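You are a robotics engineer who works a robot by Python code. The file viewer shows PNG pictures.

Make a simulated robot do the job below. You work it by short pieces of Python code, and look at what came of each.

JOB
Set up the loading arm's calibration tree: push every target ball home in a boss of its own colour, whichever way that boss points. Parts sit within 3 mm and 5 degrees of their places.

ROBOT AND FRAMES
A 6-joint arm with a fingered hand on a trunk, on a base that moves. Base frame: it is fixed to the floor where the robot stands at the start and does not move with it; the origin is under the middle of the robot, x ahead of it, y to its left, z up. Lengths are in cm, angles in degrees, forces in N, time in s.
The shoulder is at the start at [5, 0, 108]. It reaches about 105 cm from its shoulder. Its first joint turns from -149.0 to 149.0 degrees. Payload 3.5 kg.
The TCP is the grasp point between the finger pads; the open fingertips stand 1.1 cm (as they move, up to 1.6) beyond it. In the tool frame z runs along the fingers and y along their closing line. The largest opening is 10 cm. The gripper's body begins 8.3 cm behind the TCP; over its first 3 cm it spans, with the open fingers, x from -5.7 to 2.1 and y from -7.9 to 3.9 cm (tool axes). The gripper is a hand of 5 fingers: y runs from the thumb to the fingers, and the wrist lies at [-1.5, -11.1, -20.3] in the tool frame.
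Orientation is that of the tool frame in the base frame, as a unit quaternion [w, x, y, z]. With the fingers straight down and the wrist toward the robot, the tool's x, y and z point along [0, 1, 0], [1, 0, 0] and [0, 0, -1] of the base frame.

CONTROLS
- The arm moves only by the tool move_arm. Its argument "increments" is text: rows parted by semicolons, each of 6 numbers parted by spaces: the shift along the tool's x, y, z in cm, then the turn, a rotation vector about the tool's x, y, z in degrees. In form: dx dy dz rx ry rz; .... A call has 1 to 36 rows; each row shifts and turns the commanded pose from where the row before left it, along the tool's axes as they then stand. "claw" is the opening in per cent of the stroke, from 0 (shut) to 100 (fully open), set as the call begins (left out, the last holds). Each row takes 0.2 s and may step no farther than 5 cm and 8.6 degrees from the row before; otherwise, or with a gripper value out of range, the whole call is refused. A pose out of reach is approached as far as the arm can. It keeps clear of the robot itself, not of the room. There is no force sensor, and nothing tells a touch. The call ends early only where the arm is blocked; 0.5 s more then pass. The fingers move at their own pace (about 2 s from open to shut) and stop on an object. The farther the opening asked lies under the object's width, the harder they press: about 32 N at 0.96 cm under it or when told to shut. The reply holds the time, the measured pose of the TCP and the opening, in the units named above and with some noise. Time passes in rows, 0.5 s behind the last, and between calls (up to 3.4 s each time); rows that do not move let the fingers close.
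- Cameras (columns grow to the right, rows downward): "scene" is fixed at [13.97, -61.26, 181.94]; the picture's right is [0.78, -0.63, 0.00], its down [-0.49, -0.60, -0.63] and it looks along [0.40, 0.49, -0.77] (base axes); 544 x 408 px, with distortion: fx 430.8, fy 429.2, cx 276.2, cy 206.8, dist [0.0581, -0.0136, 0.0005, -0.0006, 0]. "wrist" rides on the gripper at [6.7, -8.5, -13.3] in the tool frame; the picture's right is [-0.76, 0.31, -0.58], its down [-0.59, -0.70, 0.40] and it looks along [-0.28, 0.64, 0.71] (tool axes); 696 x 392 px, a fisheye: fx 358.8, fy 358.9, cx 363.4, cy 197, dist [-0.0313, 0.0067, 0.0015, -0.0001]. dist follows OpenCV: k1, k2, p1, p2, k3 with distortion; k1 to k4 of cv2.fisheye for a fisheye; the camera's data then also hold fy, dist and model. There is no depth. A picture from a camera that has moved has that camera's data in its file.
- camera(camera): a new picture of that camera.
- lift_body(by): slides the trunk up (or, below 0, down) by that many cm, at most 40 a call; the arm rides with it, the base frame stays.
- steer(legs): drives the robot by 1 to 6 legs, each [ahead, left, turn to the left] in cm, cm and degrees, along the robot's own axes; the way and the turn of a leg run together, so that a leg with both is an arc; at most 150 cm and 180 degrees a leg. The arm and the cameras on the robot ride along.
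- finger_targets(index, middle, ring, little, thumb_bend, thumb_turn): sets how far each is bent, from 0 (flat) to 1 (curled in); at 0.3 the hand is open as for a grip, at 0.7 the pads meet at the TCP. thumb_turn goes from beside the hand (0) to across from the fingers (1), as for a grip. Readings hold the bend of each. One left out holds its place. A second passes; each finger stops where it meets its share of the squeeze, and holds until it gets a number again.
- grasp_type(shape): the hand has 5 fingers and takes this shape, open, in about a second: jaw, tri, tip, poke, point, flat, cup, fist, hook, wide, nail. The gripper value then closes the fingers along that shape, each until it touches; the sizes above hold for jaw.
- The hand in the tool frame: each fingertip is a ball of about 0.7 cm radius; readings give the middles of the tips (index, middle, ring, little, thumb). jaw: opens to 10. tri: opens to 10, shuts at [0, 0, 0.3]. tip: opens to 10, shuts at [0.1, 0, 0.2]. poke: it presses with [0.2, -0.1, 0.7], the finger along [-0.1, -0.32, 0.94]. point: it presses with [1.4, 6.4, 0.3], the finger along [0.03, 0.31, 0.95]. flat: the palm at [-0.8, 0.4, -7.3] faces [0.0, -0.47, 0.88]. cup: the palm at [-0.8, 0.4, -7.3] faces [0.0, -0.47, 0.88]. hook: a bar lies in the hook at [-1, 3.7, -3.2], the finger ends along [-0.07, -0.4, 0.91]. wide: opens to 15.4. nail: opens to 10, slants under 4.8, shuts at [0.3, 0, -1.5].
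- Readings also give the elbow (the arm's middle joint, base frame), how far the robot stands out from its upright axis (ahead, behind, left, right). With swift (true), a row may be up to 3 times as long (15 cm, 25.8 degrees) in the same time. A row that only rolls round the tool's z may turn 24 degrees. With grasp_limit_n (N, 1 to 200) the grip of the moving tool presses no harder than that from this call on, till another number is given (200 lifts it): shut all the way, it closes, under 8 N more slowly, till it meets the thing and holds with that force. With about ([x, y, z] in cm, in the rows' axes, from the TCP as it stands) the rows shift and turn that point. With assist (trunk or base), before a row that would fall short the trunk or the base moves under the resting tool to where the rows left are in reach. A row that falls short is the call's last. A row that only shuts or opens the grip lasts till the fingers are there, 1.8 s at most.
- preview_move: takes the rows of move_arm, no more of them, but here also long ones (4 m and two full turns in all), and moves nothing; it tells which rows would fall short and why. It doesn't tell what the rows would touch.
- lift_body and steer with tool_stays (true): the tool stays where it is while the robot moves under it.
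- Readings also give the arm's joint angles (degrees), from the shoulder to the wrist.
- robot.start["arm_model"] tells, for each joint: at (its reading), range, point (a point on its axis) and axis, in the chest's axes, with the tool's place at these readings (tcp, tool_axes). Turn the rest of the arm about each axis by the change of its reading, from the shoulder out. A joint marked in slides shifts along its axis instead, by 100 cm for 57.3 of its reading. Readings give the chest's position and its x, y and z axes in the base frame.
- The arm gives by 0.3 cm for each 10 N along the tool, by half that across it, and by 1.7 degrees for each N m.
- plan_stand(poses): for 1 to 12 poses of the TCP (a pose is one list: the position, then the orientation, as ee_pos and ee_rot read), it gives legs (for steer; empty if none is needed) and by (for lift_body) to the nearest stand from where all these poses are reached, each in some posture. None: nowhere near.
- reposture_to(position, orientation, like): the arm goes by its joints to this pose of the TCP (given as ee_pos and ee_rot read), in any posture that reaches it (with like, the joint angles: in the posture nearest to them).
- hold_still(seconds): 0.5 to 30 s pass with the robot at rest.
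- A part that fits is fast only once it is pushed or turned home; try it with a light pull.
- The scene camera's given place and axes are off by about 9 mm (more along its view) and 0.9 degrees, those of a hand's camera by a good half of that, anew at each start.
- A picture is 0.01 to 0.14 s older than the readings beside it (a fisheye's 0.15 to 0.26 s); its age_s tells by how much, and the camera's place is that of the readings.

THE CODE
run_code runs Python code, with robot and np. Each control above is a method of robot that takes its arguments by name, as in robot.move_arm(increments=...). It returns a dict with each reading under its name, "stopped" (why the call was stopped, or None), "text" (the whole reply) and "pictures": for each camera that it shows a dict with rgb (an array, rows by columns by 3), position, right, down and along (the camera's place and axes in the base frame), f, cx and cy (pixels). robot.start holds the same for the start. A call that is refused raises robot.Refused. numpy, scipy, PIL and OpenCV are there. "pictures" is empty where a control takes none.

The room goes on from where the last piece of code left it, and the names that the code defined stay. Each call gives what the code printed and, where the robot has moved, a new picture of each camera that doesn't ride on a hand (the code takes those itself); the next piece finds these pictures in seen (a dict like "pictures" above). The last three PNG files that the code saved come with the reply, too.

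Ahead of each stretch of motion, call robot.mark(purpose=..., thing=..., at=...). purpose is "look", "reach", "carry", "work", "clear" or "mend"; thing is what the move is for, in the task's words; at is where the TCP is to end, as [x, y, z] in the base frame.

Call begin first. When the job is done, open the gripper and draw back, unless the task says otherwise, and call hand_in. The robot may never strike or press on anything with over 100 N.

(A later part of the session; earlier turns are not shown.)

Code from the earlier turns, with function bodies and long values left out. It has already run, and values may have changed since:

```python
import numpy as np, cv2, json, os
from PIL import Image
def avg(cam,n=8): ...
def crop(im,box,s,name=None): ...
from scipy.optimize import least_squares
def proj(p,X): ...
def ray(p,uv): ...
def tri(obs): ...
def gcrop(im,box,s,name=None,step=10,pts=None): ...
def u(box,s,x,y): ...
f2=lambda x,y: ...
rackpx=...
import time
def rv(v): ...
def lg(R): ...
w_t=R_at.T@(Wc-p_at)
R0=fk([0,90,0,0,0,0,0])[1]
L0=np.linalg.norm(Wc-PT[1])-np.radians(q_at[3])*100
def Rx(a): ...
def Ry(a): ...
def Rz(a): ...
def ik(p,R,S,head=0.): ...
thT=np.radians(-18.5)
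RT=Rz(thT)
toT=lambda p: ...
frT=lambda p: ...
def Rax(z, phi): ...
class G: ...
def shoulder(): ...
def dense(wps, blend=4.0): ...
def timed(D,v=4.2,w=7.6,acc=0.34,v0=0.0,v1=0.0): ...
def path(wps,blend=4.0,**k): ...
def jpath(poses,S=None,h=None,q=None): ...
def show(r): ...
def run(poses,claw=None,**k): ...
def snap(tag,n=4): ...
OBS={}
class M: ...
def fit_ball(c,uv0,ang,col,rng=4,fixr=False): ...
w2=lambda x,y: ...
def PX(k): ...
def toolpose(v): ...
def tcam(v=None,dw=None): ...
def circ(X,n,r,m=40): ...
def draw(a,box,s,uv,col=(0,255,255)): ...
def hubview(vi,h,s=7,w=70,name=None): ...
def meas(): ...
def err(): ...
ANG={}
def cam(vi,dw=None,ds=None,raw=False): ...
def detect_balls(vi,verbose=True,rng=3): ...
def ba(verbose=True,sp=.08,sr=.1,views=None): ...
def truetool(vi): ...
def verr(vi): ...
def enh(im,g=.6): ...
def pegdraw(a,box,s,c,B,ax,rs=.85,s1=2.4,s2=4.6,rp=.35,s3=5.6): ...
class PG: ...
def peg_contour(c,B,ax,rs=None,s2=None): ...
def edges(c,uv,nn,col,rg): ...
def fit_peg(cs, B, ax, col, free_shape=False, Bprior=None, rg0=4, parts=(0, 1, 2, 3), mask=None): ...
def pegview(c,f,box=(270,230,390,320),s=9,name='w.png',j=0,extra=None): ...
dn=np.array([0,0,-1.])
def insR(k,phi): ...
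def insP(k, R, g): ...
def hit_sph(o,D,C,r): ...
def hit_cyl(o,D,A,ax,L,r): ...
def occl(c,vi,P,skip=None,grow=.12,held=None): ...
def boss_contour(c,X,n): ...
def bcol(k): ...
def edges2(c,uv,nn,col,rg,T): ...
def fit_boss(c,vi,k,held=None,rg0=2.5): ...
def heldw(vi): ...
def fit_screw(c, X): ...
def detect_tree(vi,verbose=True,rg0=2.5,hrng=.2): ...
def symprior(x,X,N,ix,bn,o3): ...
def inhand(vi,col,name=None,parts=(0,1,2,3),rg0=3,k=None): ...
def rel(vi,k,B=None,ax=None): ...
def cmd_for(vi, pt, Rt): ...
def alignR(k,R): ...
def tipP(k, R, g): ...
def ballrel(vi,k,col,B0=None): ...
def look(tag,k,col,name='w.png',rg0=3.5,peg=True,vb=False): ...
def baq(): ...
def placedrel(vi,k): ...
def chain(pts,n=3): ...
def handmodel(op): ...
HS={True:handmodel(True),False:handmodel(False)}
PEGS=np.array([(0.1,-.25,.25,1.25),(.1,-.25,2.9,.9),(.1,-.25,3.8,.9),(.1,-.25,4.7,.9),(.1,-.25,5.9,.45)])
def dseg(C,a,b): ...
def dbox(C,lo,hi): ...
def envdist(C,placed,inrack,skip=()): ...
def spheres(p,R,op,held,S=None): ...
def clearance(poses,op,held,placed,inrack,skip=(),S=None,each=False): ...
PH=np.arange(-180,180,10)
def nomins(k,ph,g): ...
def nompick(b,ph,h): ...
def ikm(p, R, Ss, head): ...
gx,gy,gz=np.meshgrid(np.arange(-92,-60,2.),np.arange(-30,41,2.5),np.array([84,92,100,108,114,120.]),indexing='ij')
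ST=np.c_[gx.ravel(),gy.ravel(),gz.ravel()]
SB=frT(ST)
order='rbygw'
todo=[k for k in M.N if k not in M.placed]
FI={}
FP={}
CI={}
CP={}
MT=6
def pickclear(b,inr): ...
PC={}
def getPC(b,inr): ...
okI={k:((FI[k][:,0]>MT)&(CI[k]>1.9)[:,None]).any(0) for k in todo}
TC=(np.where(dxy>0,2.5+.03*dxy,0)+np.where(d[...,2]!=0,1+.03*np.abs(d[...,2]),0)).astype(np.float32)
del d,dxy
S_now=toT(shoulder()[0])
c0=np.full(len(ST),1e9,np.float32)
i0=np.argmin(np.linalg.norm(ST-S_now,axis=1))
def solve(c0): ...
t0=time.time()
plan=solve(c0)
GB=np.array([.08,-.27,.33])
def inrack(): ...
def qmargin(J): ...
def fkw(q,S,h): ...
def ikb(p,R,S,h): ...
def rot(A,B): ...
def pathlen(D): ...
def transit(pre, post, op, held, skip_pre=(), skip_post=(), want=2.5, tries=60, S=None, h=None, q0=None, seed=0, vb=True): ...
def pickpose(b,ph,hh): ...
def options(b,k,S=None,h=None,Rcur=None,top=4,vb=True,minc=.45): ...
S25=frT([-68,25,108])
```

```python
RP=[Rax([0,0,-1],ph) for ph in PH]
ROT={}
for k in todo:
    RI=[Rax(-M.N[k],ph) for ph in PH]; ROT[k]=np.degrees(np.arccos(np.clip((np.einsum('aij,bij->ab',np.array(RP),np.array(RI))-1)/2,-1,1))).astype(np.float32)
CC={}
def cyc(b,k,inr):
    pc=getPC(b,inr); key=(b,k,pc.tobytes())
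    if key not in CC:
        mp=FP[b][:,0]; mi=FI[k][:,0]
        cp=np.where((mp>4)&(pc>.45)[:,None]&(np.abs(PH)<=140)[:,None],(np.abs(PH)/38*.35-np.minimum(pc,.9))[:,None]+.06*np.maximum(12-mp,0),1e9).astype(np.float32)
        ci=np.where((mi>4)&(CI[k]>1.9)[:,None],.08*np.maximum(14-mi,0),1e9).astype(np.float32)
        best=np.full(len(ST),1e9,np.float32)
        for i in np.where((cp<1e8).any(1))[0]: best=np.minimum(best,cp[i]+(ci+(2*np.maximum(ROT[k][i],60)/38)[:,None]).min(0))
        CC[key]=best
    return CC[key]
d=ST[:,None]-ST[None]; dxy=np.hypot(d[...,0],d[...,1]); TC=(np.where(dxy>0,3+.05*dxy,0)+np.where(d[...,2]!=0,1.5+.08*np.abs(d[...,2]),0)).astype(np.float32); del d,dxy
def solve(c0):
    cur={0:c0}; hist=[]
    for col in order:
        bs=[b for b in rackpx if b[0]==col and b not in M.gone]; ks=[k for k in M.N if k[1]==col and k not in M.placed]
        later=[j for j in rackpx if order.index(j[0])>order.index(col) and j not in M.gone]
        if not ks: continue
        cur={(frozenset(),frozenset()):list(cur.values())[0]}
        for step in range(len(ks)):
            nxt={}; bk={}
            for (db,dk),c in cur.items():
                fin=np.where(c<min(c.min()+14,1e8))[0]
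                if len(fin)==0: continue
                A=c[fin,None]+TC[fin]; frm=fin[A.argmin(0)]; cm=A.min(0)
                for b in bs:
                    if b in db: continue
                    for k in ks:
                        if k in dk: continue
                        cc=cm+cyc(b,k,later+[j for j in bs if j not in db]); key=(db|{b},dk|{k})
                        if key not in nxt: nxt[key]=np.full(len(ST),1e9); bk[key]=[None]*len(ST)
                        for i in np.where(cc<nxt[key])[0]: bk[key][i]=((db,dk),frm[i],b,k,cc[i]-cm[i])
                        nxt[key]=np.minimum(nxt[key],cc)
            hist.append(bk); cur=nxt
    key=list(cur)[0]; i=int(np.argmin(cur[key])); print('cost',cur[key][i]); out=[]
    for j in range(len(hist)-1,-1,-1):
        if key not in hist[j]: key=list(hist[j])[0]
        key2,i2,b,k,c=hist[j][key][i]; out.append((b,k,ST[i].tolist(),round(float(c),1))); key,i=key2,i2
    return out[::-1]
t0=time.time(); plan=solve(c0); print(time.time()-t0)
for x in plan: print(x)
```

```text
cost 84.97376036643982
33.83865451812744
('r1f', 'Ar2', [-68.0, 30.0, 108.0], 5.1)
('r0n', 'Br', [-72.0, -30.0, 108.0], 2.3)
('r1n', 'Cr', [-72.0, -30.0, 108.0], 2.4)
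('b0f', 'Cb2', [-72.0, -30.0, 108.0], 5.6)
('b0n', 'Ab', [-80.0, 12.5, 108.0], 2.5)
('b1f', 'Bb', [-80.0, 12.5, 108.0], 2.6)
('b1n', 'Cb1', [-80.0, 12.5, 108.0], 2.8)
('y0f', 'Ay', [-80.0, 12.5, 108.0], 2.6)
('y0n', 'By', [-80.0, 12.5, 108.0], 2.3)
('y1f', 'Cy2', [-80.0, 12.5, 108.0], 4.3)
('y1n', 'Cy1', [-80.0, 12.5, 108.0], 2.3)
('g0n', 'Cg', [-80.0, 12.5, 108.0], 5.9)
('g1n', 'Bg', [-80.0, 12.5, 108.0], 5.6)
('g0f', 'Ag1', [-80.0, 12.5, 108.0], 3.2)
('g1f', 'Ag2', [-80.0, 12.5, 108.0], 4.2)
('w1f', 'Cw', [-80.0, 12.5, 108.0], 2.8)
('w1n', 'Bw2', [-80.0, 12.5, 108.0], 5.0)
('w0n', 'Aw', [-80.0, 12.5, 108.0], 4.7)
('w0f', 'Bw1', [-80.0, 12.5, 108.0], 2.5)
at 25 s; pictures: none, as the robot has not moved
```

```python
for X,Y in[(-68,30),(-66,30),(-66,27),(-66,33),(-64,30),(-68,34)]:
    o=options('r1f','Ar2',frT([X,Y,108]),0.,vb=False); print(X,Y,o[:1])
```

```text
-68 30 [(np.float64(147.9727252157162), -40, -5, 9, 0.88, 16, 4.1, 271)]
-66 30 [(np.float64(147.72492032685108), -45, -20, 7, 0.91, 19, 4.21, 272)]
-66 27 [(np.float64(172.56342062367602), -50, -10, 3, 0.79, 17, 4.13, 284)]
-66 33 [(np.float64(134.041408438865), -40, -30, 11, 0.88, 19, 4.33, 263)]
-64 30 [(np.float64(162.72030027488287), -50, -25, 5, 0.79, 18, 4.27, 277)]
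-68 34 [(np.float64(135.79238906026052), -40, -20, 20, 0.88, 17, 4.21, 265)]
at 25 s; pictures: none, as the robot has not moved
```

```python
def leg_to(X,Y):
    S,h=shoulder(); d=Rz(-h)@(frT([X,Y,S[2]])-S); return [round(float(d[0]),1),round(float(d[1]),1),0]
lg_=leg_to(-67,33); print(lg_)
robot.mark(purpose='reach',thing='red target ball',at=(M.X['r1f']+[0,0,.3]).round(1).tolist())
r=robot.steer(legs=[lg_],tool_stays=True); print(r['text']); G.r=r; show(r)
v=snap('stand2'); vi=len(G.views)-1; M.dv[vi]=M.dv[vi-1].copy(); hubview(vi,'A',s=6,w=95,name='w.png'); print(toT(shoulder()[0]))
```

```text
[15.9, 45.7, 0]
clock: 34.8
ee_pos: [82.43, 11.52, 107.18]
ee_rot: [-0.012, 0.899, 0.437, 0.008]
finger_gap: 3.93
shape: tri
bend: [0.55, 0.55, 0.93, 0.96, 0.54, 1.0]
fingertips: [[0.92, 2.62, 0.41], [-0.95, 2.54, 0.42], [-2.31, -1.68, -3.97], [-3.3, -1.57, -4.89], [0.03, -2.75, 0.18]]
joint angles: [29.3, 108.5, 0.0, 8.2, -4.4, -72.6, 9.6]
elbow: [64.22, 21.67, 124.87]
trunk travel left (down, up): [-57.5, 13.5]
robot x, y, heading: [15.74, 45.66, 0.1]
stands out: [71.0, 33.6, 31.0, 40.5]
chest position: [15.97, 45.5, 107.91]
chest axes: [[1.0, 0.003, -0.0006], [-0.003, 1.0, 0.0001], [0.0006, -0.0001, 1.0]]
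t 34.8 stop None pos [ 82.43  11.52 107.18] err(tool) [-0.02  0.32  0.07] rot [-0.08 -0.22 -0.34] gap 3.93 q [29.3, 108.5, 0.0, 8.2, -4.4, -72.6, 9.6] chest [15.97, 45.5, 107.91]
[-67.05  32.65 107.94]
at 35 s; pictures: scene, w.png
```

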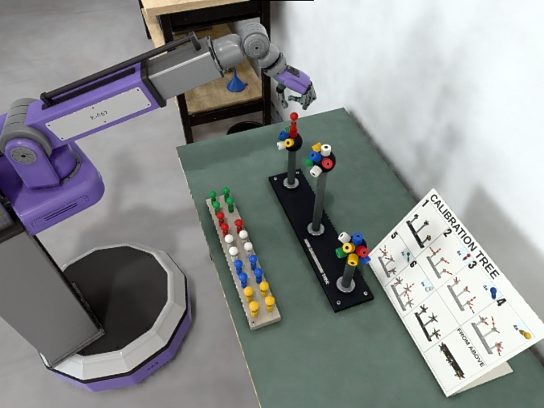

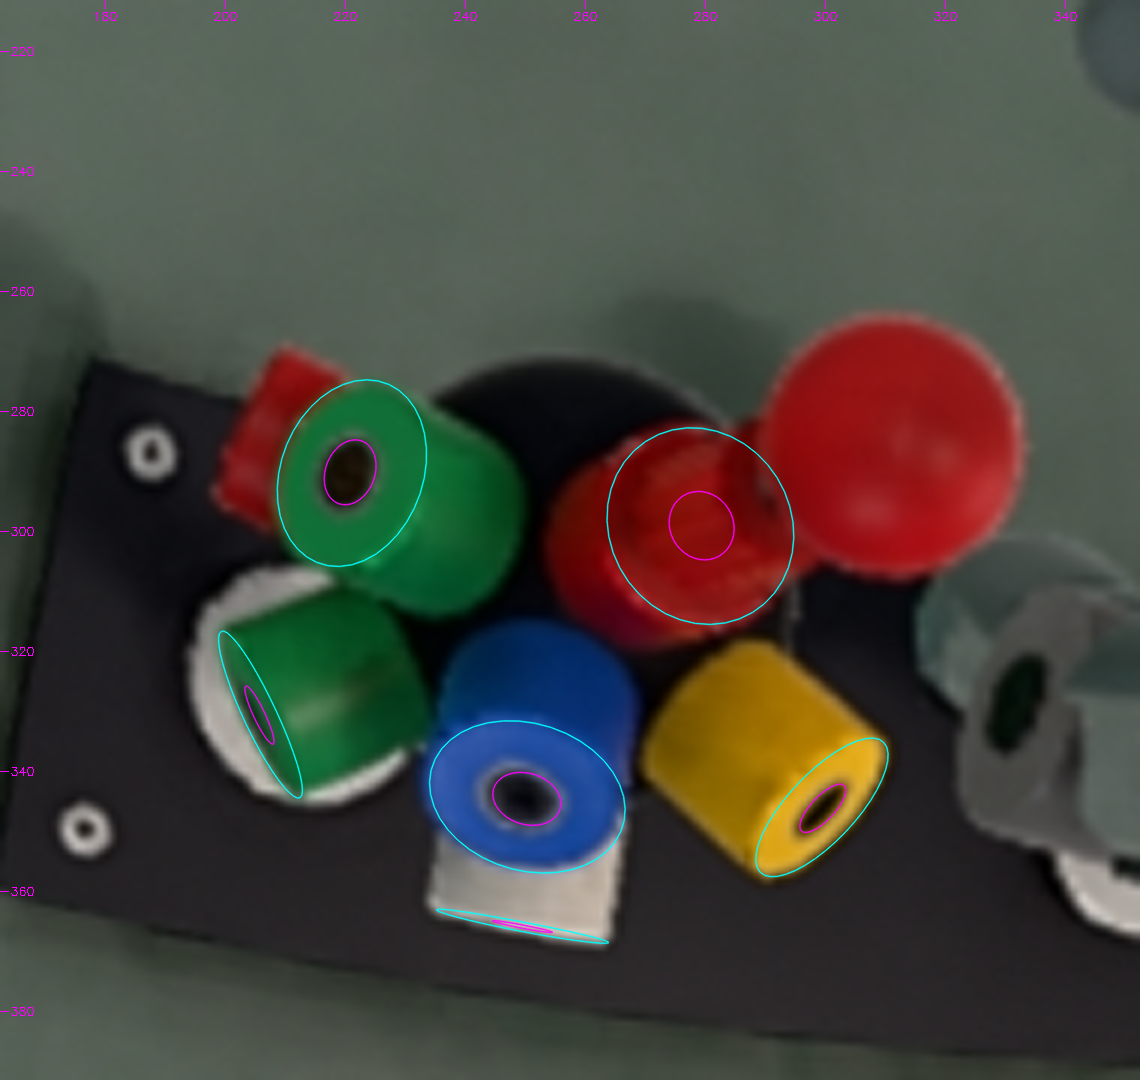

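```python
detect_tree(vi,False); baq()
G.p=np.array(r['ee_pos'])+[0,0,.08]
def register(tag,held=False,carry=False,rng=5):
    v=snap(tag,3); vi=len(G.views)-1
    if held: v['held']=(G.B,G.ax)
    M.dv[vi]=M.dv[vi-1].copy() if carry else np.zeros(6)
    detect_balls(vi,False,rng=rng); detect_tree(vi,False,rg0=3.5,hrng=.3); baq()
    for key in [x for x in OBS if x[0]==vi]: del OBS[key]
    for key in [x for x in ANG if x[0]==vi]: del ANG[key]
    detect_balls(vi,False); detect_tree(vi,False); baq()
    c=cam(vi); ks=[x[1] for x in OBS if x[0]==vi]; e=np.array([proj(c,PX(x))[0]-OBS[(vi,x)][0] for x in ks]).reshape(-1,2)
    print('view',vi,ks,'rms %.2f'%np.sqrt((e**2).mean()),'verr',*verr(vi)); return vi
def approach(b,ph,pre=None,claw=None,lead=[],skip_pre=(),go=True):
    pre=[(G.p,G.R)] if pre is None else pre
    P,pen=transit(pre,[pickpose(b,ph,7.5),pickpose(b,ph,3.9)],True,False,skip_pre=skip_pre,skip_post=inrack())
    assert pen<.5
    if not go: return P
    robot.mark(purpose='reach',thing=NAME[b[0]],at=pickpose(b,ph,0)[0].round(1).tolist())
    r=run(list(lead)+P,claw=claw); assert not r['stopped']
    G.b,G.ph=b,ph; G.vi=vi=register('pre_'+b); p,R=truetool(vi); print('ball in tool',R.T@(M.X[b]-p),'tilt',np.degrees(R[2,:2]))
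    gcrop(G.views[vi]['rgb'],(100,120,500,392),3,'w.png',step=50,pts=proj(cam(vi),np.array([M.X[j] for j in inrack()])))
NAME={'r':'red target ball','b':'blue target ball','y':'yellow target ball','g':'green target ball','w':'white target ball'}
o=options('r1f','Ar2'); approach('r1f',o[0][1])
```

```text
r1f Ar2 [(134.54, -40.0, -20.0, 13.0, 0.88, 19.0, 4.2, 265.0), (134.6, -40.0, -25.0, 13.0, 0.88, 17.0, 4.26, 264.0), (136.12, -40.0, -15.0, 13.0, 0.88, 21.0, 4.16, 267.0), (138.04, -40.0, -10.0, 13.0, 0.88, 23.0, 4.12, 269.0)]
transit rows 13 pen 0.00 x [-5.6 -3.2  1.8 -0.9 -1.9  1.9 -0.1  0.1  0.2  1.   0. ] clear (2.41, 'PAr1', 4, 0) of 61 margin 13.5 max dq [ 7.  3. 11.]
t 38.3 stop None pos [56.22  6.32 83.68] err(tool) [ 0.03 -0.13 -0.07] rot [ 0.09 -0.06 -0.26] gap 3.93 q [60.2, 85.5, 0.0, 2.1, 36.9, -81.4, -86.2] chest [15.91, 45.42, 107.92]
view 16 ['g0n', 'g0f', 'g1n', 'g1f', 'r0n', 'r1n', 'r1f', 'w0f', 'Ay', 'Aw', 's1'] rms 0.17 verr [-0.   -0.03  0.12] [-0.02  0.04 -0.07]
ball in tool [-0.   -0.27  4.41] tilt [-0.17 -0.16]
at 38 s; pictures: scene, w.png
```

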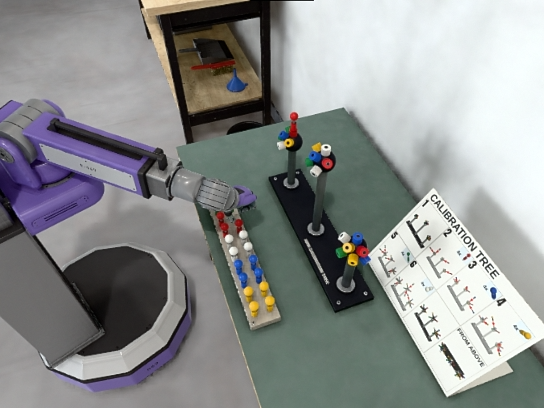

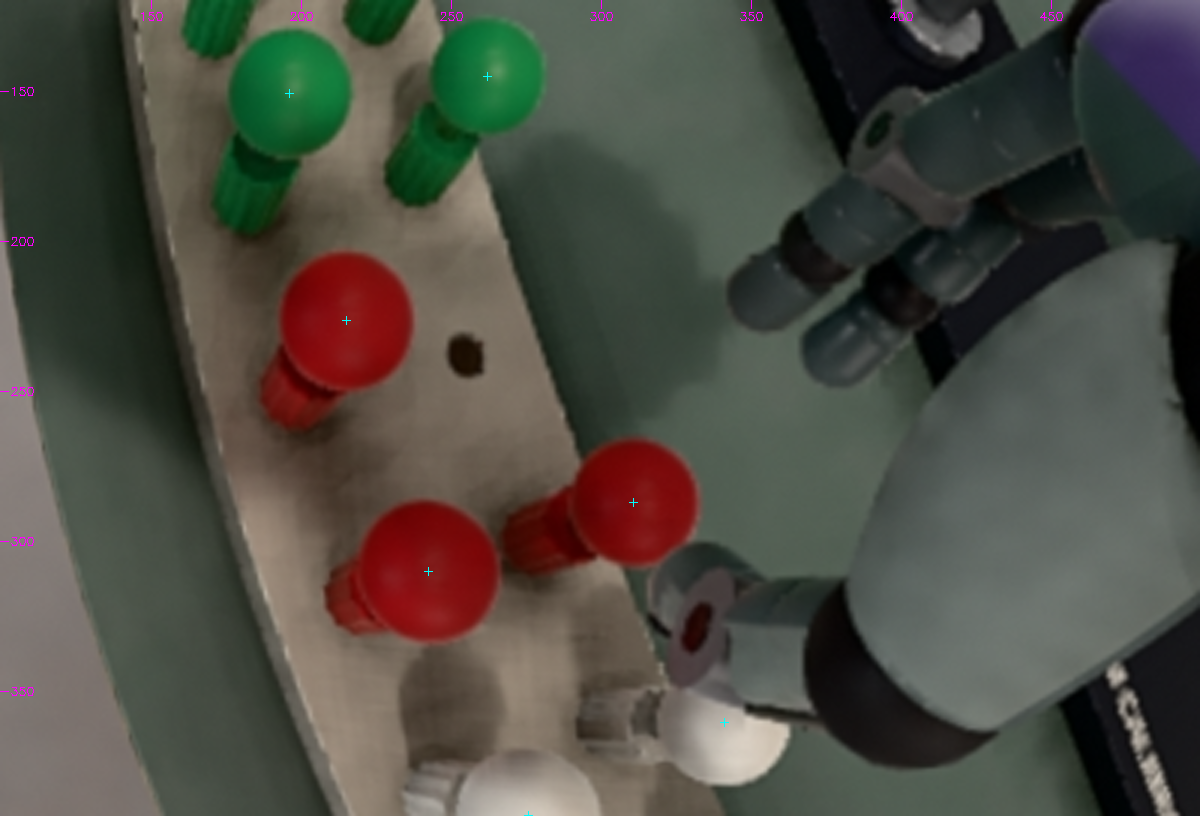

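```python
G.B0=np.array([.12,-.2,.27])
def grab(k,phi,force=25):
    b,vi=G.b,G.vi; Rt=truetool(vi)[1]; Rt=pickpose(b,G.ph,0)[1]; pt=M.X[b]-Rt@GB; pc,_=cmd_for(vi,pt,Rt)
    mid=pc+[0,0,2.2]; r=run(path([(mid,G.R),(pc,G.R)],blend=.8,v=2,acc=.5)); assert not r['stopped']
    G.atv=robot.camera(camera='wrist')['pictures']['wrist']
    r=run([(G.p,G.R)],claw=0,grasp_limit_n=force); print('tips',np.array(r['fingertips'])[[0,1,4]].tolist()); assert 1.2<r['finger_gap']<2.6
    M.gone[b]=len(G.views); G.B,G.ax=G.B0.copy(),np.array([0,0,1.]); carry(k,phi)
def carry(k,phi):
    b=G.b; G.k=k; R=insR(k,phi); pre=[(G.p,G.R),(G.p+[0,0,3],G.R),(G.p+[0,0,8.5],G.R)]
    P,pen=transit(pre,[(insP(k,R,8),R),(insP(k,R,5),R)],False,True,skip_pre=inrack(),want=2.5); assert pen<.5
    robot.mark(purpose='carry',thing=NAME[b[0]],at=insP(k,R,0).round(1).tolist())
    r=run([(G.p+[0,0,.15],G.R)]+P); assert not r['stopped']; measure()
def measure():
    k=G.k; G.vi=vi=register(k+'_5',held=True)
    f=fit_peg(tcam(G.views[vi]),G.B,G.ax,k[1],rg0=6); G.B,G.ax=f['B'],f['ax']; f=inhand(vi,k[1],'w.png',k=k); G.B,G.ax=f['B'],f['ax']; G.views[vi]['held']=(G.B,G.ax); rel(vi,k)
    hubview(vi,k[0],s=5,w=85,name='w2.png')
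grab('Ar2',-20)
```

```text
t 39.5 stop None pos [56.4   6.31 79.57] err(tool) [ 0.05  0.05 -0.04] rot [ 0.03 -0.16 -0.26] gap 3.93 q [60.2, 81.1, 0.0, 2.4, 37.4, -77.8, -89.0] chest [15.91, 45.42, 107.92]
t 40.8 stop None pos [56.4   6.31 79.57] err(tool) [ 0.05  0.05 -0.04] rot [ 0.09 -0.06 -0.26] gap 1.81 q [60.2, 81.1, 0.0, 2.4, 37.4, -77.8, -89.0] chest [15.91, 45.42, 107.92]
tips [[0.89, 1.39, 0.36], [-0.93, 1.37, 0.34], [0.0, -1.85, 0.28]]
transit rows 21 pen 0.00 x [-5.8  4.2  2.   1.3 -0.4  0.2 -0.1 -0.1  0.   1.   0. ] clear (-0.67, 'rack', 0, 71) of 105 margin 13.5 max dq [8. 3. 6.]
t 46.3 stop None pos [90.37 24.4  90.1 ] err(tool) [ 0.19 -0.12 -0.2 ] rot [-0.31 -0.04 -0.08] gap 1.16 q [-0.8, 79.0, 0.0, 15.7, -78.9, -91.6, -23.4] chest [16.03, 45.58, 108.0]
view 17 ['r1n', 'w0n', 'w0f', 'w1f', 'b1f', 'y1f', 'Ab', 'Ag1', 'Ag2', 'Bb', 'Bg', 'By', 'Ar2', 's1', 's2'] rms 0.30 verr [ 0.02 -0.12 -0.02] [-0.06  0.06  0.08]
inhand B [-0.82  0.48  0.98] tilt [ 2.59 -7.32] end [-0.6  -0.14  5.82] [34, 16, 4, 36] 0.25
gap 4.59 pin off (tool xy) [-0.59 -0.38] tilt [ 3.13 -6.07]
at 46 s; pictures: scene, w.png, w2.png
```

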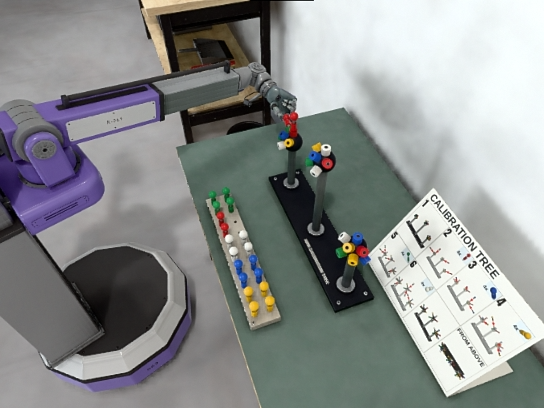

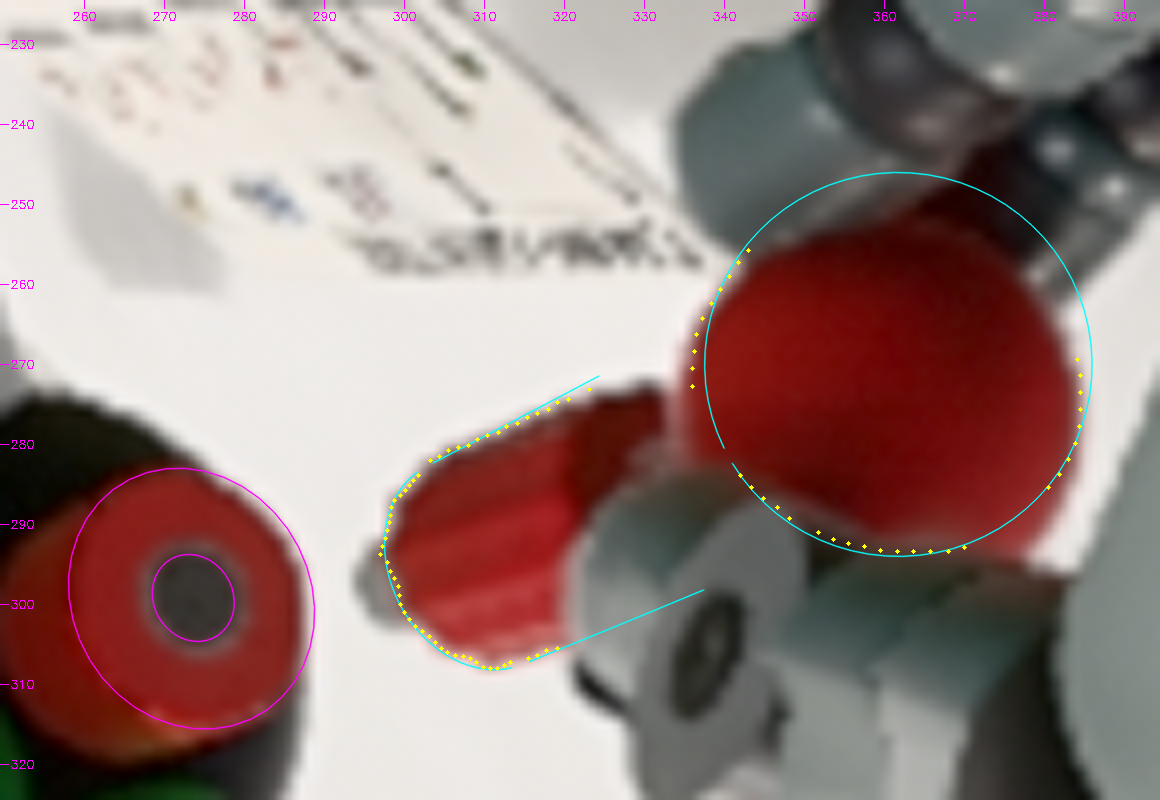

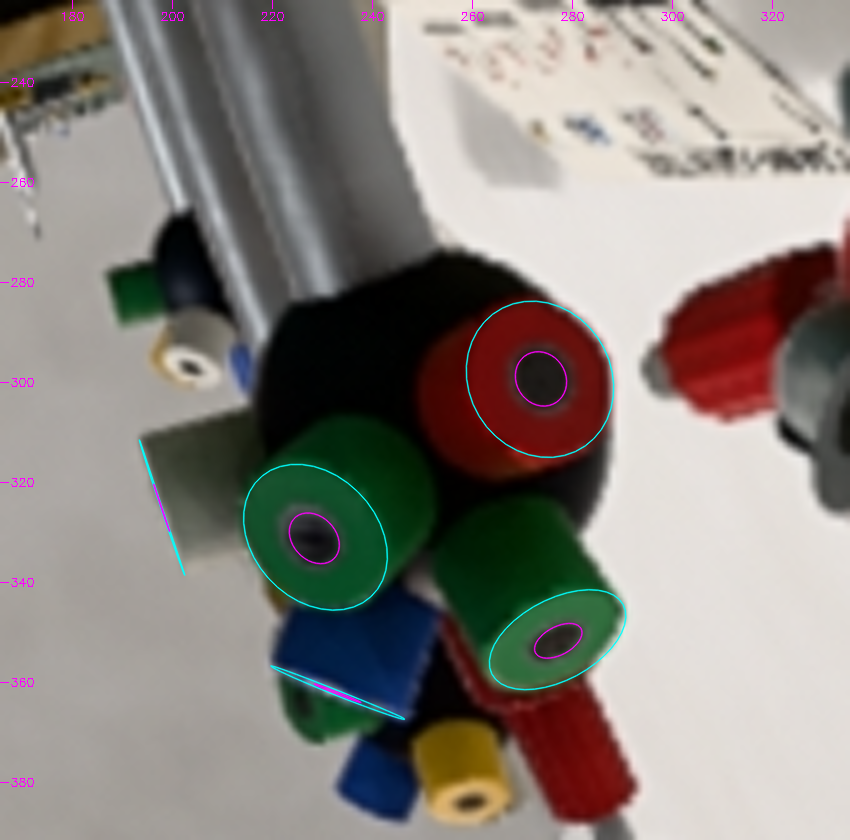

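```python
print(G.r['fingertips'],G.r['bend'])
v2=avg('wrist',3); v1=G.views[-1]
tc=tcam(v2); f0=fit_ball(tc,(359,278),1.25/17.3,'r',rng=4); print(f0['uv'],f0['n'],M.RB/np.sin(f0['ang']-M.eb/359))
B0=tc['position']+ray(tc,f0['uv'])[0]*17.3; print(B0)
def mk(E,T): return ~((T==0)&(E[:,1]>283)&(E[:,0]<376))
f=fit_peg(tc,B0,[0.05,0,1.],'r',rg0=4,mask=mk); print(f['B'],np.degrees(f['ax'][:2]),f['n'],f['mad'])
tips=np.array(G.r['fingertips']); print(np.linalg.norm(tips-f['B'],axis=1))
pegview(tc,f,box=(270,190,430,340),s=7,name='w.png',extra=[(proj(tc,circ(f['B']+f['ax']*6,f['ax'],.35)),(255,0,255))])
a=np.hstack([crop(enh(G.atv['rgb'].astype(float),.7),(280,200,420,340),4),crop(enh(v1['rgb'],.7),(280,200,420,340),4),crop(enh(G.views[7]['rgb'],.7),(280,200,420,340),4)]); Image.fromarray(a).save('w2.png')
```

```text
[[0.71, 0.86, 0.34], [-0.73, 1.4, 0.48], [-2.24, -2.02, -5.57], [-3.23, -1.65, -6.26], [0.06, -1.93, 0.38]] [0.68, 0.64, 1.0, 1.0, 0.61, 1.0]
[359.52 276.41] 41 17.374010402807865
[-0.46 -0.34  0.27]
[-0.49 -0.29  0.33] [ 1.06 -0.45] [42, 18, 5, 36] 0.1765494861289033
[1.66 1.71 6.4  7.27 1.74]
at 46 s; pictures: w.png, w2.png
```

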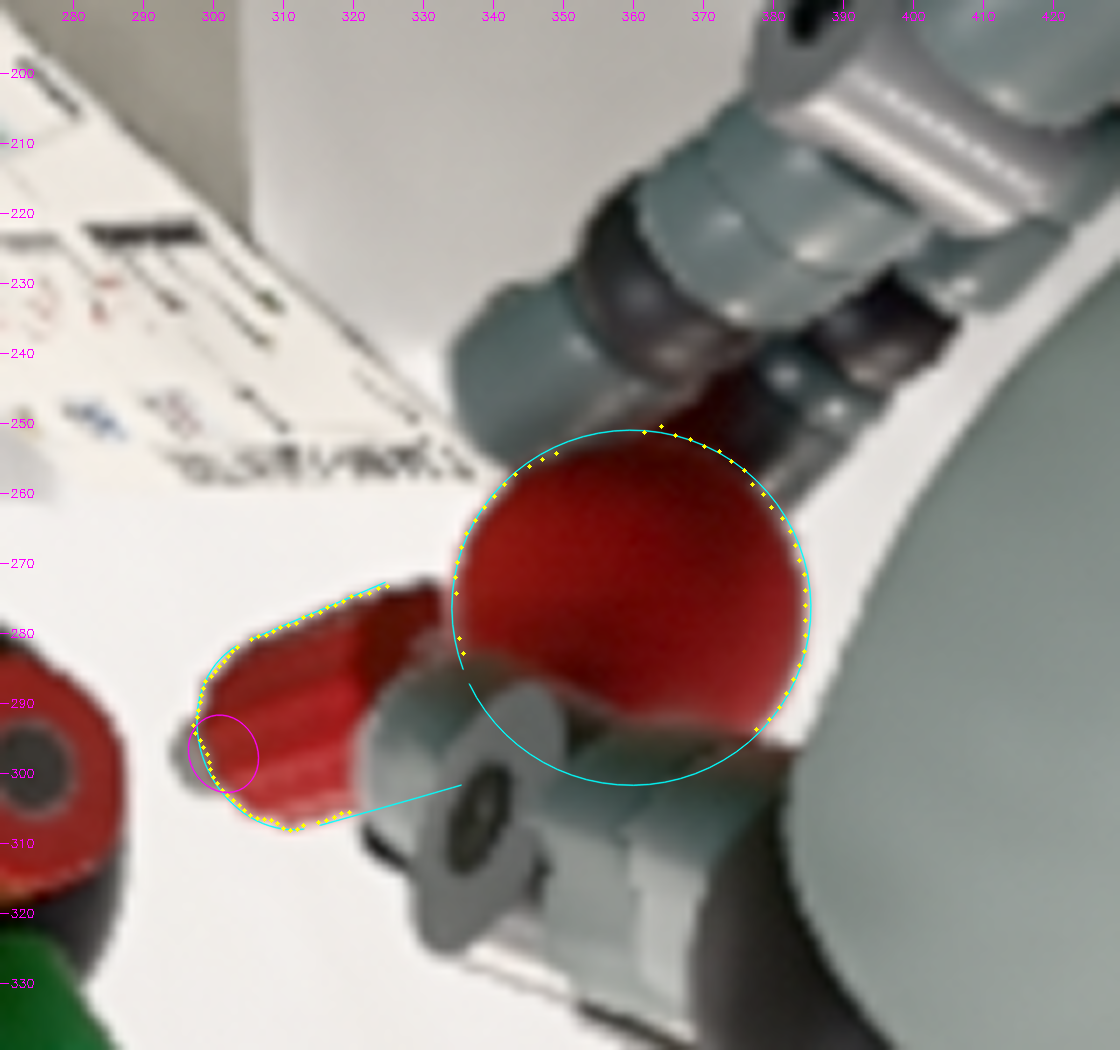

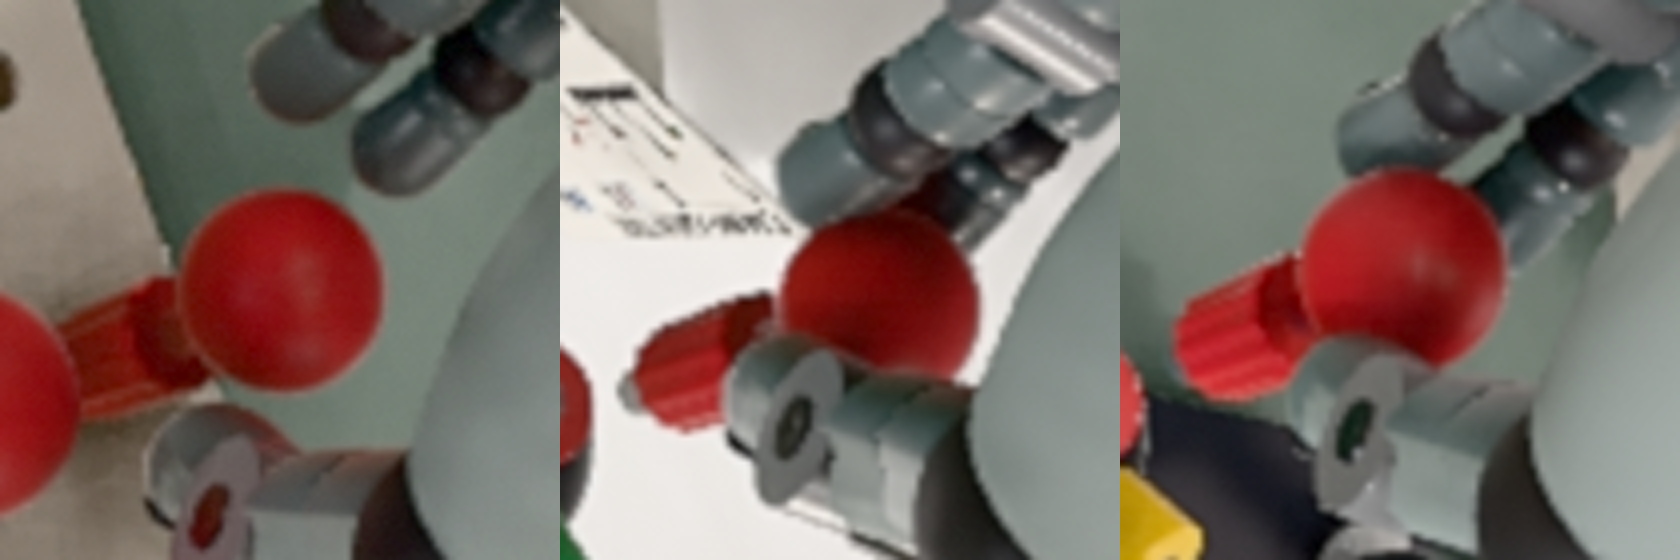

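```python
G.B,G.ax=f['B'],f['ax']; G.views[G.vi]['held']=(G.B,G.ax); k=G.k; rel(G.vi,k)
def tipP(k,R,g): return PX(k)+M.N[k]*(g-1.2)-R@(G.B+G.ax*(PG.s2+1.2))
def step_in(g=2.0):
    k,vi=G.k,G.vi; Rt=alignR(k,truetool(vi)[1]); g0=rel(vi,k)[0]
    P=path([cmd_for(vi,tipP(k,Rt,g+.4*(g0-g)),Rt),cmd_for(vi,tipP(k,Rt,g),Rt)],blend=.5,v=1.5,acc=.5)
    r=run(P); assert not r['stopped']; print('tips',np.array(r['fingertips'])[[0,1,4]].tolist())
    G.vi=vi=register(k+'_2',held=True,carry=True); rel(vi,k); uv0=proj(tcam(),G.B)[0]; ballrel(vi,k,k[1]); print('ball px expected',uv0)
    tc=tcam(G.views[vi]); pegview(tc,dict(B=G.B,ax=G.ax,rs=PG.rs,s2=PG.s2,E=[[]]),box=(255,230,395,325),s=8,extra=[(proj(cam(vi),circ(PX(k),M.N[k],r_)),(255,0,255)) for r_ in(.4,1.2)])
step_in()
```

```text
gap 5.19 pin off (tool xy) [-0.42 -0.46] tilt [1.6 0.8]
gap 5.19 pin off (tool xy) [-0.42 -0.46] tilt [1.6 0.8]
t 47.7 stop None pos [88.61 21.49 90.03] err(tool) [ 0.16 -0.1  -0.1 ] rot [-0.26 -0.51  0.12] gap 1.2 q [1.3, 78.2, 0.0, 14.7, -81.1, -89.4, -24.1] chest [16.02, 45.57, 108.0]
tips [[0.78, 0.86, 0.3], [-0.77, 1.43, 0.41], [-0.12, -1.94, 0.29]]
view 18 ['w0f', 'w1f', 'b1f', 'y0f', 'y1f', 'Ab', 'Ag1', 'Ag2', 'Bb', 'Bg', 'By', 'Ar2', 's1', 's2'] rms 0.82 verr [0.02 0.02 0.09] [-0.08  0.05  0.05]
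gap 1.93 pin off (tool xy) [-0.12 -0.01] tilt [-0.25 -0.14]
ball px [360.45 277.26] n 41 height on axis 6.92 side -0.13 dist axis 17.24 size 17.36 height by size 6.83
ball px expected [359.53 276.1 ]
at 48 s; pictures: scene, w.png
```

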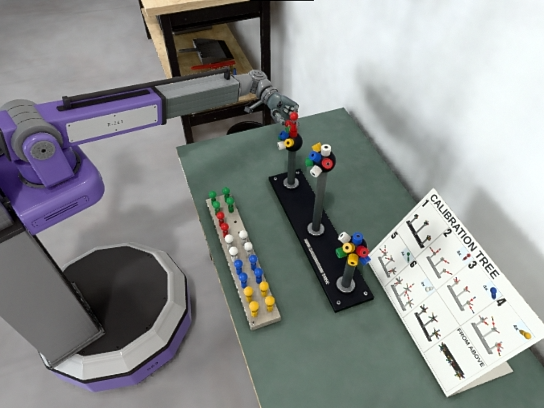

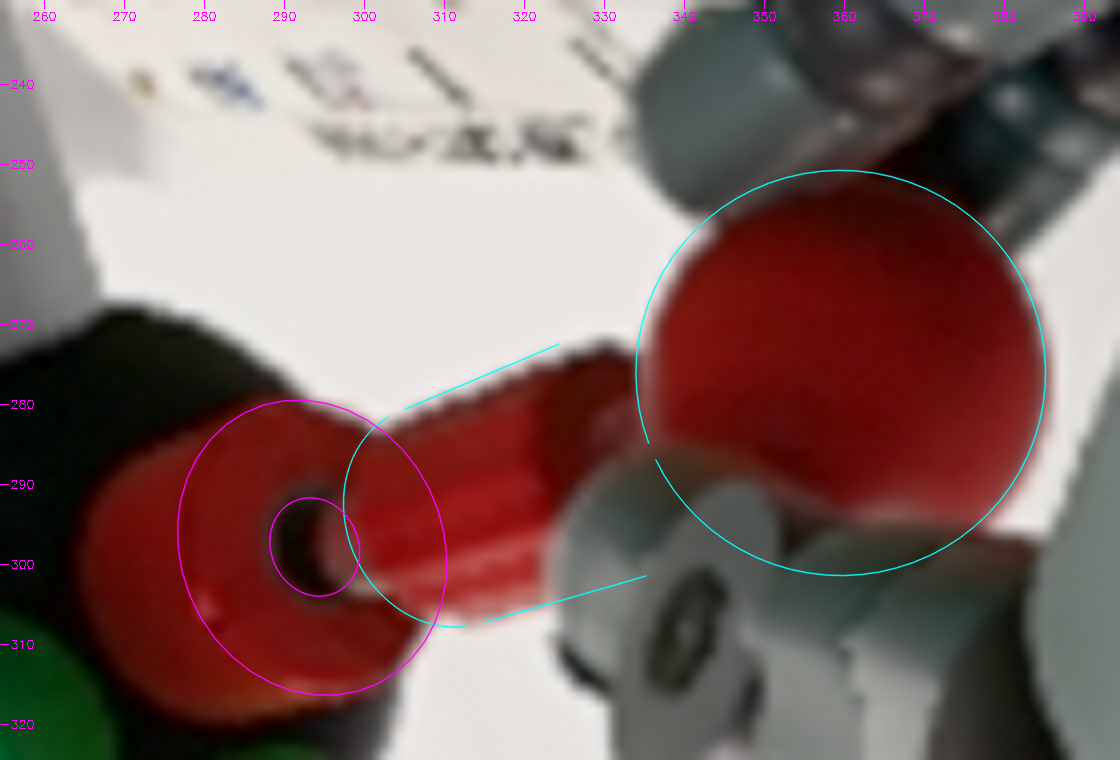

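```python
def resid(vi):
    c=cam(vi); return {x[1]:(proj(c,PX(x[1]))[0]-OBS[x][0]).round(1).tolist() for x in OBS if x[0]==vi}
print(resid(17)); print(resid(18))
def prune(vi,th=1.3):
    for k_,e in resid(vi).items():
        if np.hypot(*e)>th: del OBS[(vi,k_)]; ANG.pop((vi,k_),None)
for i in range(len(G.views)): prune(i,1.6)
ba(); 
def inhand_shift(vi,col,rg0=3):
    # only a shift of the part across the line of sight; the axis is kept
    tc=tcam(G.views[vi]); B=G.B.copy(); d=B-tc['position']; d/=np.linalg.norm(d); e1=np.array([1.,0,0]); e2=np.array([0,1.,0]); x=np.zeros(2)
    for rg in(rg0,1.5):
        uv,nn,T=peg_contour(tc,B+x[0]*e1+x[1]*e2,G.ax); E,ok=edges(tc,uv,nn,col,rg); ok&=T<3; ok&=~thumbmask(E)
        def f(x):
            uv,nn,T=peg_contour(tc,B+x[0]*e1+x[1]*e2,G.ax); return (((E-uv)*nn).sum(1)-PG.eb)[ok]
        so=least_squares(f,x,loss='cauchy',f_scale=.45); x=so.x
    print('shift',x,'n',[int((ok&(T==j)).sum()) for j in range(3)],'med per part',[round(float(np.median(so.fun[T[ok]==j])),2) for j in range(3) if (T[ok]==j).any()]); return B+x[0]*e1+x[1]*e2
TH=np.array([(320,300),(324,288),(332,281),(345,281),(362,288),(385,290),(385,330),(320,330)],np.float32)
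def thumbmask(E): return np.array([cv2.pointPolygonTest(TH,(float(e[0]),float(e[1])),False)>=0 for e in E])
f=fit_peg(tcam(G.views[17]),G.B,G.ax,'r',rg0=2,mask=lambda E,T:~thumbmask(E)); G.B,G.ax=f['B'],f['ax']; print(G.B,np.degrees(G.ax[:2]))
inhand_shift(17,'r'); Bn=inhand_shift(18,'r'); rel(18,k,Bn)
```

```text
{'r1n': [0.3, 0.1], 'w0n': [-1.0, -0.5], 'w0f': [-0.2, -0.1], 'w1f': [-0.2, -0.0], 'b1f': [0.2, 0.1], 'y1f': [0.1, 0.3], 'Ab': [-0.1, -0.1], 'Ag1': [0.5, -0.3], 'Ag2': [-0.3, 0.2], 'Bb': [-0.1, -0.1], 'Bg': [0.2, 0.1], 'By': [-0.1, -0.0], 'Ar2': [-0.3, 0.1], 's1': [0.2, -0.0], 's2': [0.2, 0.1]}
{'w0f': [-0.2, -0.3], 'w1f': [-0.2, -0.2], 'b1f': [0.3, -0.1], 'y0f': [-4.0, 0.4], 'y1f': [0.4, 0.1], 'Ab': [-1.2, 0.5], 'Ag1': [0.1, -0.1], 'Ag2': [0.0, 0.1], 'Bb': [-0.1, -0.1], 'Bg': [-0.1, -0.1], 'By': [-0.0, -0.1], 'Ar2': [0.6, -0.2], 's1': [-0.1, 0.0], 's2': [-0.1, 0.1]}
chi 0.52 n 699 dw [ 0.08 -0.02  0.06 -0.28  0.74 -0.27] [0.04 0.04 0.06 0.05 0.05 0.06] rb 4.831 +- 0.013 RB 1.229 eb -0.18
large 2 [(13, 'Ar1', [-1.3, 0.7]), (18, 'Ab', [-1.2, 0.5])]
A [82.25 11.95 93.04] [ 1.65 20.43 93.04] [0.04 0.05 0.05]
B [ 75.32  -7.77 104.04] [  1.34  -0.47 104.04] [0.06 0.07 0.07]
C [ 68.34 -27.55  92.98] [  1.   -21.44  92.98] [0.06 0.1  0.07]
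Ab 41.7 -20.4 (0.2) | Ag1 37.9 -90.5 (0.2) | Ag2 0.0 -55.6 (0.3) | Ar1 89.4 -40.4 (0.3) | Ar2 -12.4 -105.0 (0.3) | Aw -5.0 -1.0 (0.4) | Ay 35.2 43.4 (0.4) | Bb 41.2 -0.9 (0.7) | Bg -15.3 -29.9 (0.7) | Br 35.1 73.3 (1.2) | Bw1 90.0 16.2 (0.7) | Bw2 -15.5 28.3 (1.1) | By 35.0 -75.0 (0.7) | Cb1 89.8 22.8 (0.6) | Cb2 -12.3 103.3 (1.1) | Cg -4.9 -0.4 (0.7) | Cr 38.0 88.7 (1.0) | Cw 35.6 -45.2 (0.4) | Cy1 42.4 18.6 (0.8) | Cy2 0.1 53.8 (1.1)
[-0.48 -0.32  0.3 ] [ 0.86 -0.18]
shift [0. 0.] n [35, 18, 5] med per part [0.04, -0.04, -0.11]
shift [-0.06  0.02] n [31, 17, 4] med per part [0.1, 0.07, -0.08]
gap 1.97 pin off (tool xy) [-0.19 -0.  ] tilt [-0.45  0.15]
at 48 s; pictures: none, as the robot has not moved
```

```python
PG.eb=M.eb; out=[]
for vi,b in[(4,'r0f'),(3,'r0f'),(6,'r0n'),(2,'r0f'),(16,'r1f'),(16,'r0n'),(16,'g1f'),(16,'g1n'),(3,'g1f'),(4,'g1f')]:
    f=fit_peg(cam(vi),M.X[b],dn,b[0],free_shape=True,Bprior=(M.X[b],.02)); print(vi,b,f['B']-M.X[b],'rs %.3f s2 %.3f'%(f['rs'],f['s2']),f['n'],'%.2f'%f['mad']); out.append((f['rs'],f['s2']))
print(np.median(out,0))
h1=tri([(cam(6),f2(507,613)),(cam(16),u((100,120),3,465,355))]); print(h1,M.X['r0f'],M.X['k1'])
for i in(10,11,13,14,15):
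    p,R=truetool(i); ballrel(i,'Ar1','r',B0=R.T@(PX('Ar1')+M.N['Ar1']*5-p))
```

```text
4 r0f [-0.01  0.   -0.01] rs 0.823 s2 4.856 [49, 18, 18, 36] 0.14
3 r0f [ 0.01 -0.01 -0.01] rs 0.828 s2 4.848 [48, 18, 18, 36] 0.14
6 r0n [-0.   -0.02  0.01] rs 0.833 s2 4.857 [53, 18, 18, 36] 0.15
2 r0f [ 0.03  0.01 -0.01] rs 0.809 s2 4.876 [51, 18, 18, 36] 0.17
16 r1f [-0.   -0.   -0.03] rs 0.814 s2 4.850 [59, 18, 18, 28] 0.19
16 r0n [ 0.03 -0.   -0.06] rs 0.819 s2 4.888 [59, 18, 18, 36] 0.14
16 g1f [ 0.01  0.01 -0.05] rs 0.829 s2 4.834 [59, 18, 18, 36] 0.17
16 g1n [ 0.01 -0.   -0.  ] rs 0.802 s2 4.991 [59, 18, 18, 36] 0.15
3 g1f [-0.    0.01  0.  ] rs 0.844 s2 4.709 [60, 14, 18, 36] 0.20
4 g1f [-0.    0.07  0.15] rs 0.833 s2 4.755 [56, 14, 18, 34] 0.30
[0.83 4.85]
(array([57.61, 10.64, 74.15]), [array([-0.07,  0.17]), array([0.21, 0.06])]) [57.59 10.62 79.22] [62.43 21.   74.29]
ball px [351.99 265.98] n 46 height on axis 5.11 side -0.00 dist axis 16.90 size 17.17 height by size 4.90
ball px [350.69 266.48] n 52 height on axis 5.15 side 0.03 dist axis 16.87 size 17.17 height by size 4.91
ball px [357.25 264.08] n 60 height on axis 5.05 side 0.03 dist axis 16.43 size 16.67 height by size 4.86
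ball px [313.78 284.52] n 67 height on axis 5.16 side -0.03 dist axis 20.35 size 20.45 height by size 5.07
ball px [310.46 286.6 ] n 56 height on axis 5.04 side -0.03 dist axis 20.41 size 20.51 height by size 4.96
at 48 s; pictures: none, as the robot has not moved
```

```python
PG.rs=.825; PG.s2=4.86
ims=[]
for vi in(17,18):
    c=cam(vi); q=proj(c,PX('Ar1'))[0].astype(int); box=(q[0]-30,q[1]-25,q[0]+30,min(q[1]+35,392)); a=gcrop(enh(c['rgb'],.55),box,12)
    print((c['position']-PX('Ar1'))@M.N['Ar1'],np.linalg.norm(c['position']-PX('Ar1')))
    for s_,r_ in((0,1.2),(2.6,.82)): draw(a,box,12,proj(c,circ(PX('Ar1')+M.N['Ar1']*s_,M.N['Ar1'],r_)))
    ims.append(a)
hh=min(i.shape[0] for i in ims); Image.fromarray(np.hstack([i[:hh] for i in ims])).save('w.png')
f=fit_peg(tcam(G.views[17]),G.B,G.ax,'r',rg0=2,mask=lambda E,T:~thumbmask(E)); G.B,G.ax=f['B'],f['ax']; print(G.B,np.degrees(G.ax[:2]))
Bn=inhand_shift(18,'r'); rel(18,k,Bn)
```

```text
-10.830931296511107 31.785183308997446
-11.297826983093938 28.85536429610145
[-0.52 -0.28  0.37] [ 1.18 -0.47]
shift [-0.06  0.02] n [31, 17, 4] med per part [0.06, 0.13, 0.03]
gap 1.91 pin off (tool xy) [-0.19  0.01] tilt [-0.13 -0.14]
at 48 s; pictures: w.png
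```

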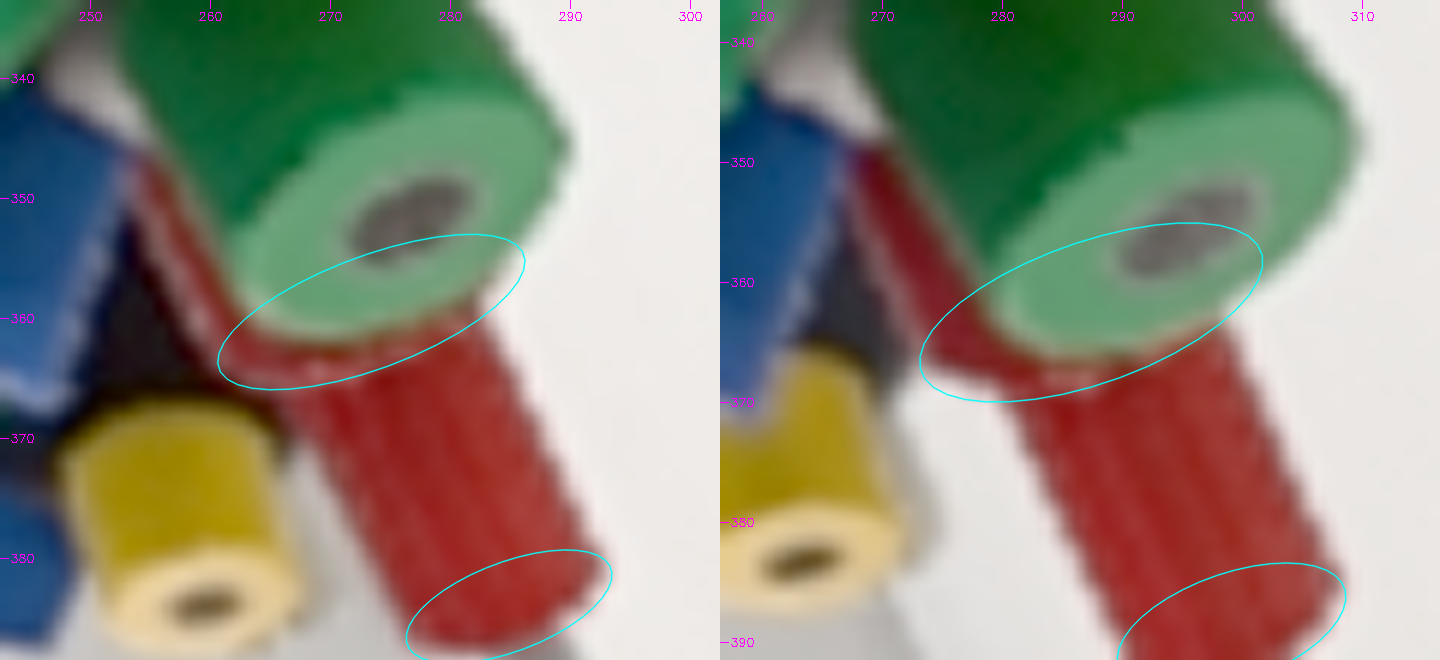

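```python
G.B=Bn
def show_ins(vi,k,name='w.png'):
    tc=tcam(G.views[vi]); a=pegview(tc,dict(B=G.B,ax=G.ax,rs=PG.rs,s2=PG.s2,E=[[]]),box=(265,232,395,322),s=6,name=None,extra=[(proj(cam(vi),circ(PX(k),M.N[k],1.2)),(255,0,255))])
    Image.fromarray(np.hstack([a,gcrop(enh(tc['rgb'],.7),(265,232,395,322),6)])).save(name)
def enter(g):
    k,vi=G.k,G.vi; Rt=truetool(vi)[1]; g0=rel(vi,k)[0]; robot.mark(purpose='work',thing=NAME[k[1]],at=insP(k,Rt,0).round(1).tolist())
    gs=[g0-.1,g0-.35]; 
    while gs[-1]-g>.75: gs.append(gs[-1]-.55)
    gs+=[g+.15,g]
    r=run([(cmd_for(vi,tipP(k,Rt,x),Rt)[0],G.R) for x in gs]); print('tips',np.array(r['fingertips'])[[0,1,4]].tolist())
    G.vi=vi=register(k+'_in',held=True,carry=True); rel(vi,k); print('ball px expected',proj(tcam(),G.B)[0]); hgt=ballrel(vi,k,k[1]); show_ins(vi,k); return hgt
enter(.75)
```

```text
gap 1.91 pin off (tool xy) [-0.19  0.01] tilt [-0.13 -0.14]
t 49.0 stop None pos [87.88 20.63 90.09] err(tool) [ 0.19 -0.09 -0.16] rot [-0.26 -0.51  0.12] gap 1.13 q [2.0, 78.1, 0.0, 14.3, -81.3, -88.7, -24.1] chest [16.02, 45.57, 108.0]
tips [[0.91, 0.74, 0.22], [-0.97, 1.58, 0.42], [-0.09, -1.74, 0.15]]
view 19 ['w0f', 'w1f', 'b1n', 'b1f', 'y1f', 'Ab', 'Ag1', 'Ag2', 'Bb', 'Bg', 'By', 's1', 's2'] rms 0.29 verr [-0.04 -0.02  0.02] [-0.    0.07 -0.04]
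gap 0.82 pin off (tool xy) [0.01 0.07] tilt [-0.05 -0.17]
ball px expected [360.64 276.73]
ball px [361.9  275.84] n 35 height on axis 5.86 side 0.09 dist axis 17.27 size 17.39 height by size 5.76
at 49 s; pictures: scene, w.png
```

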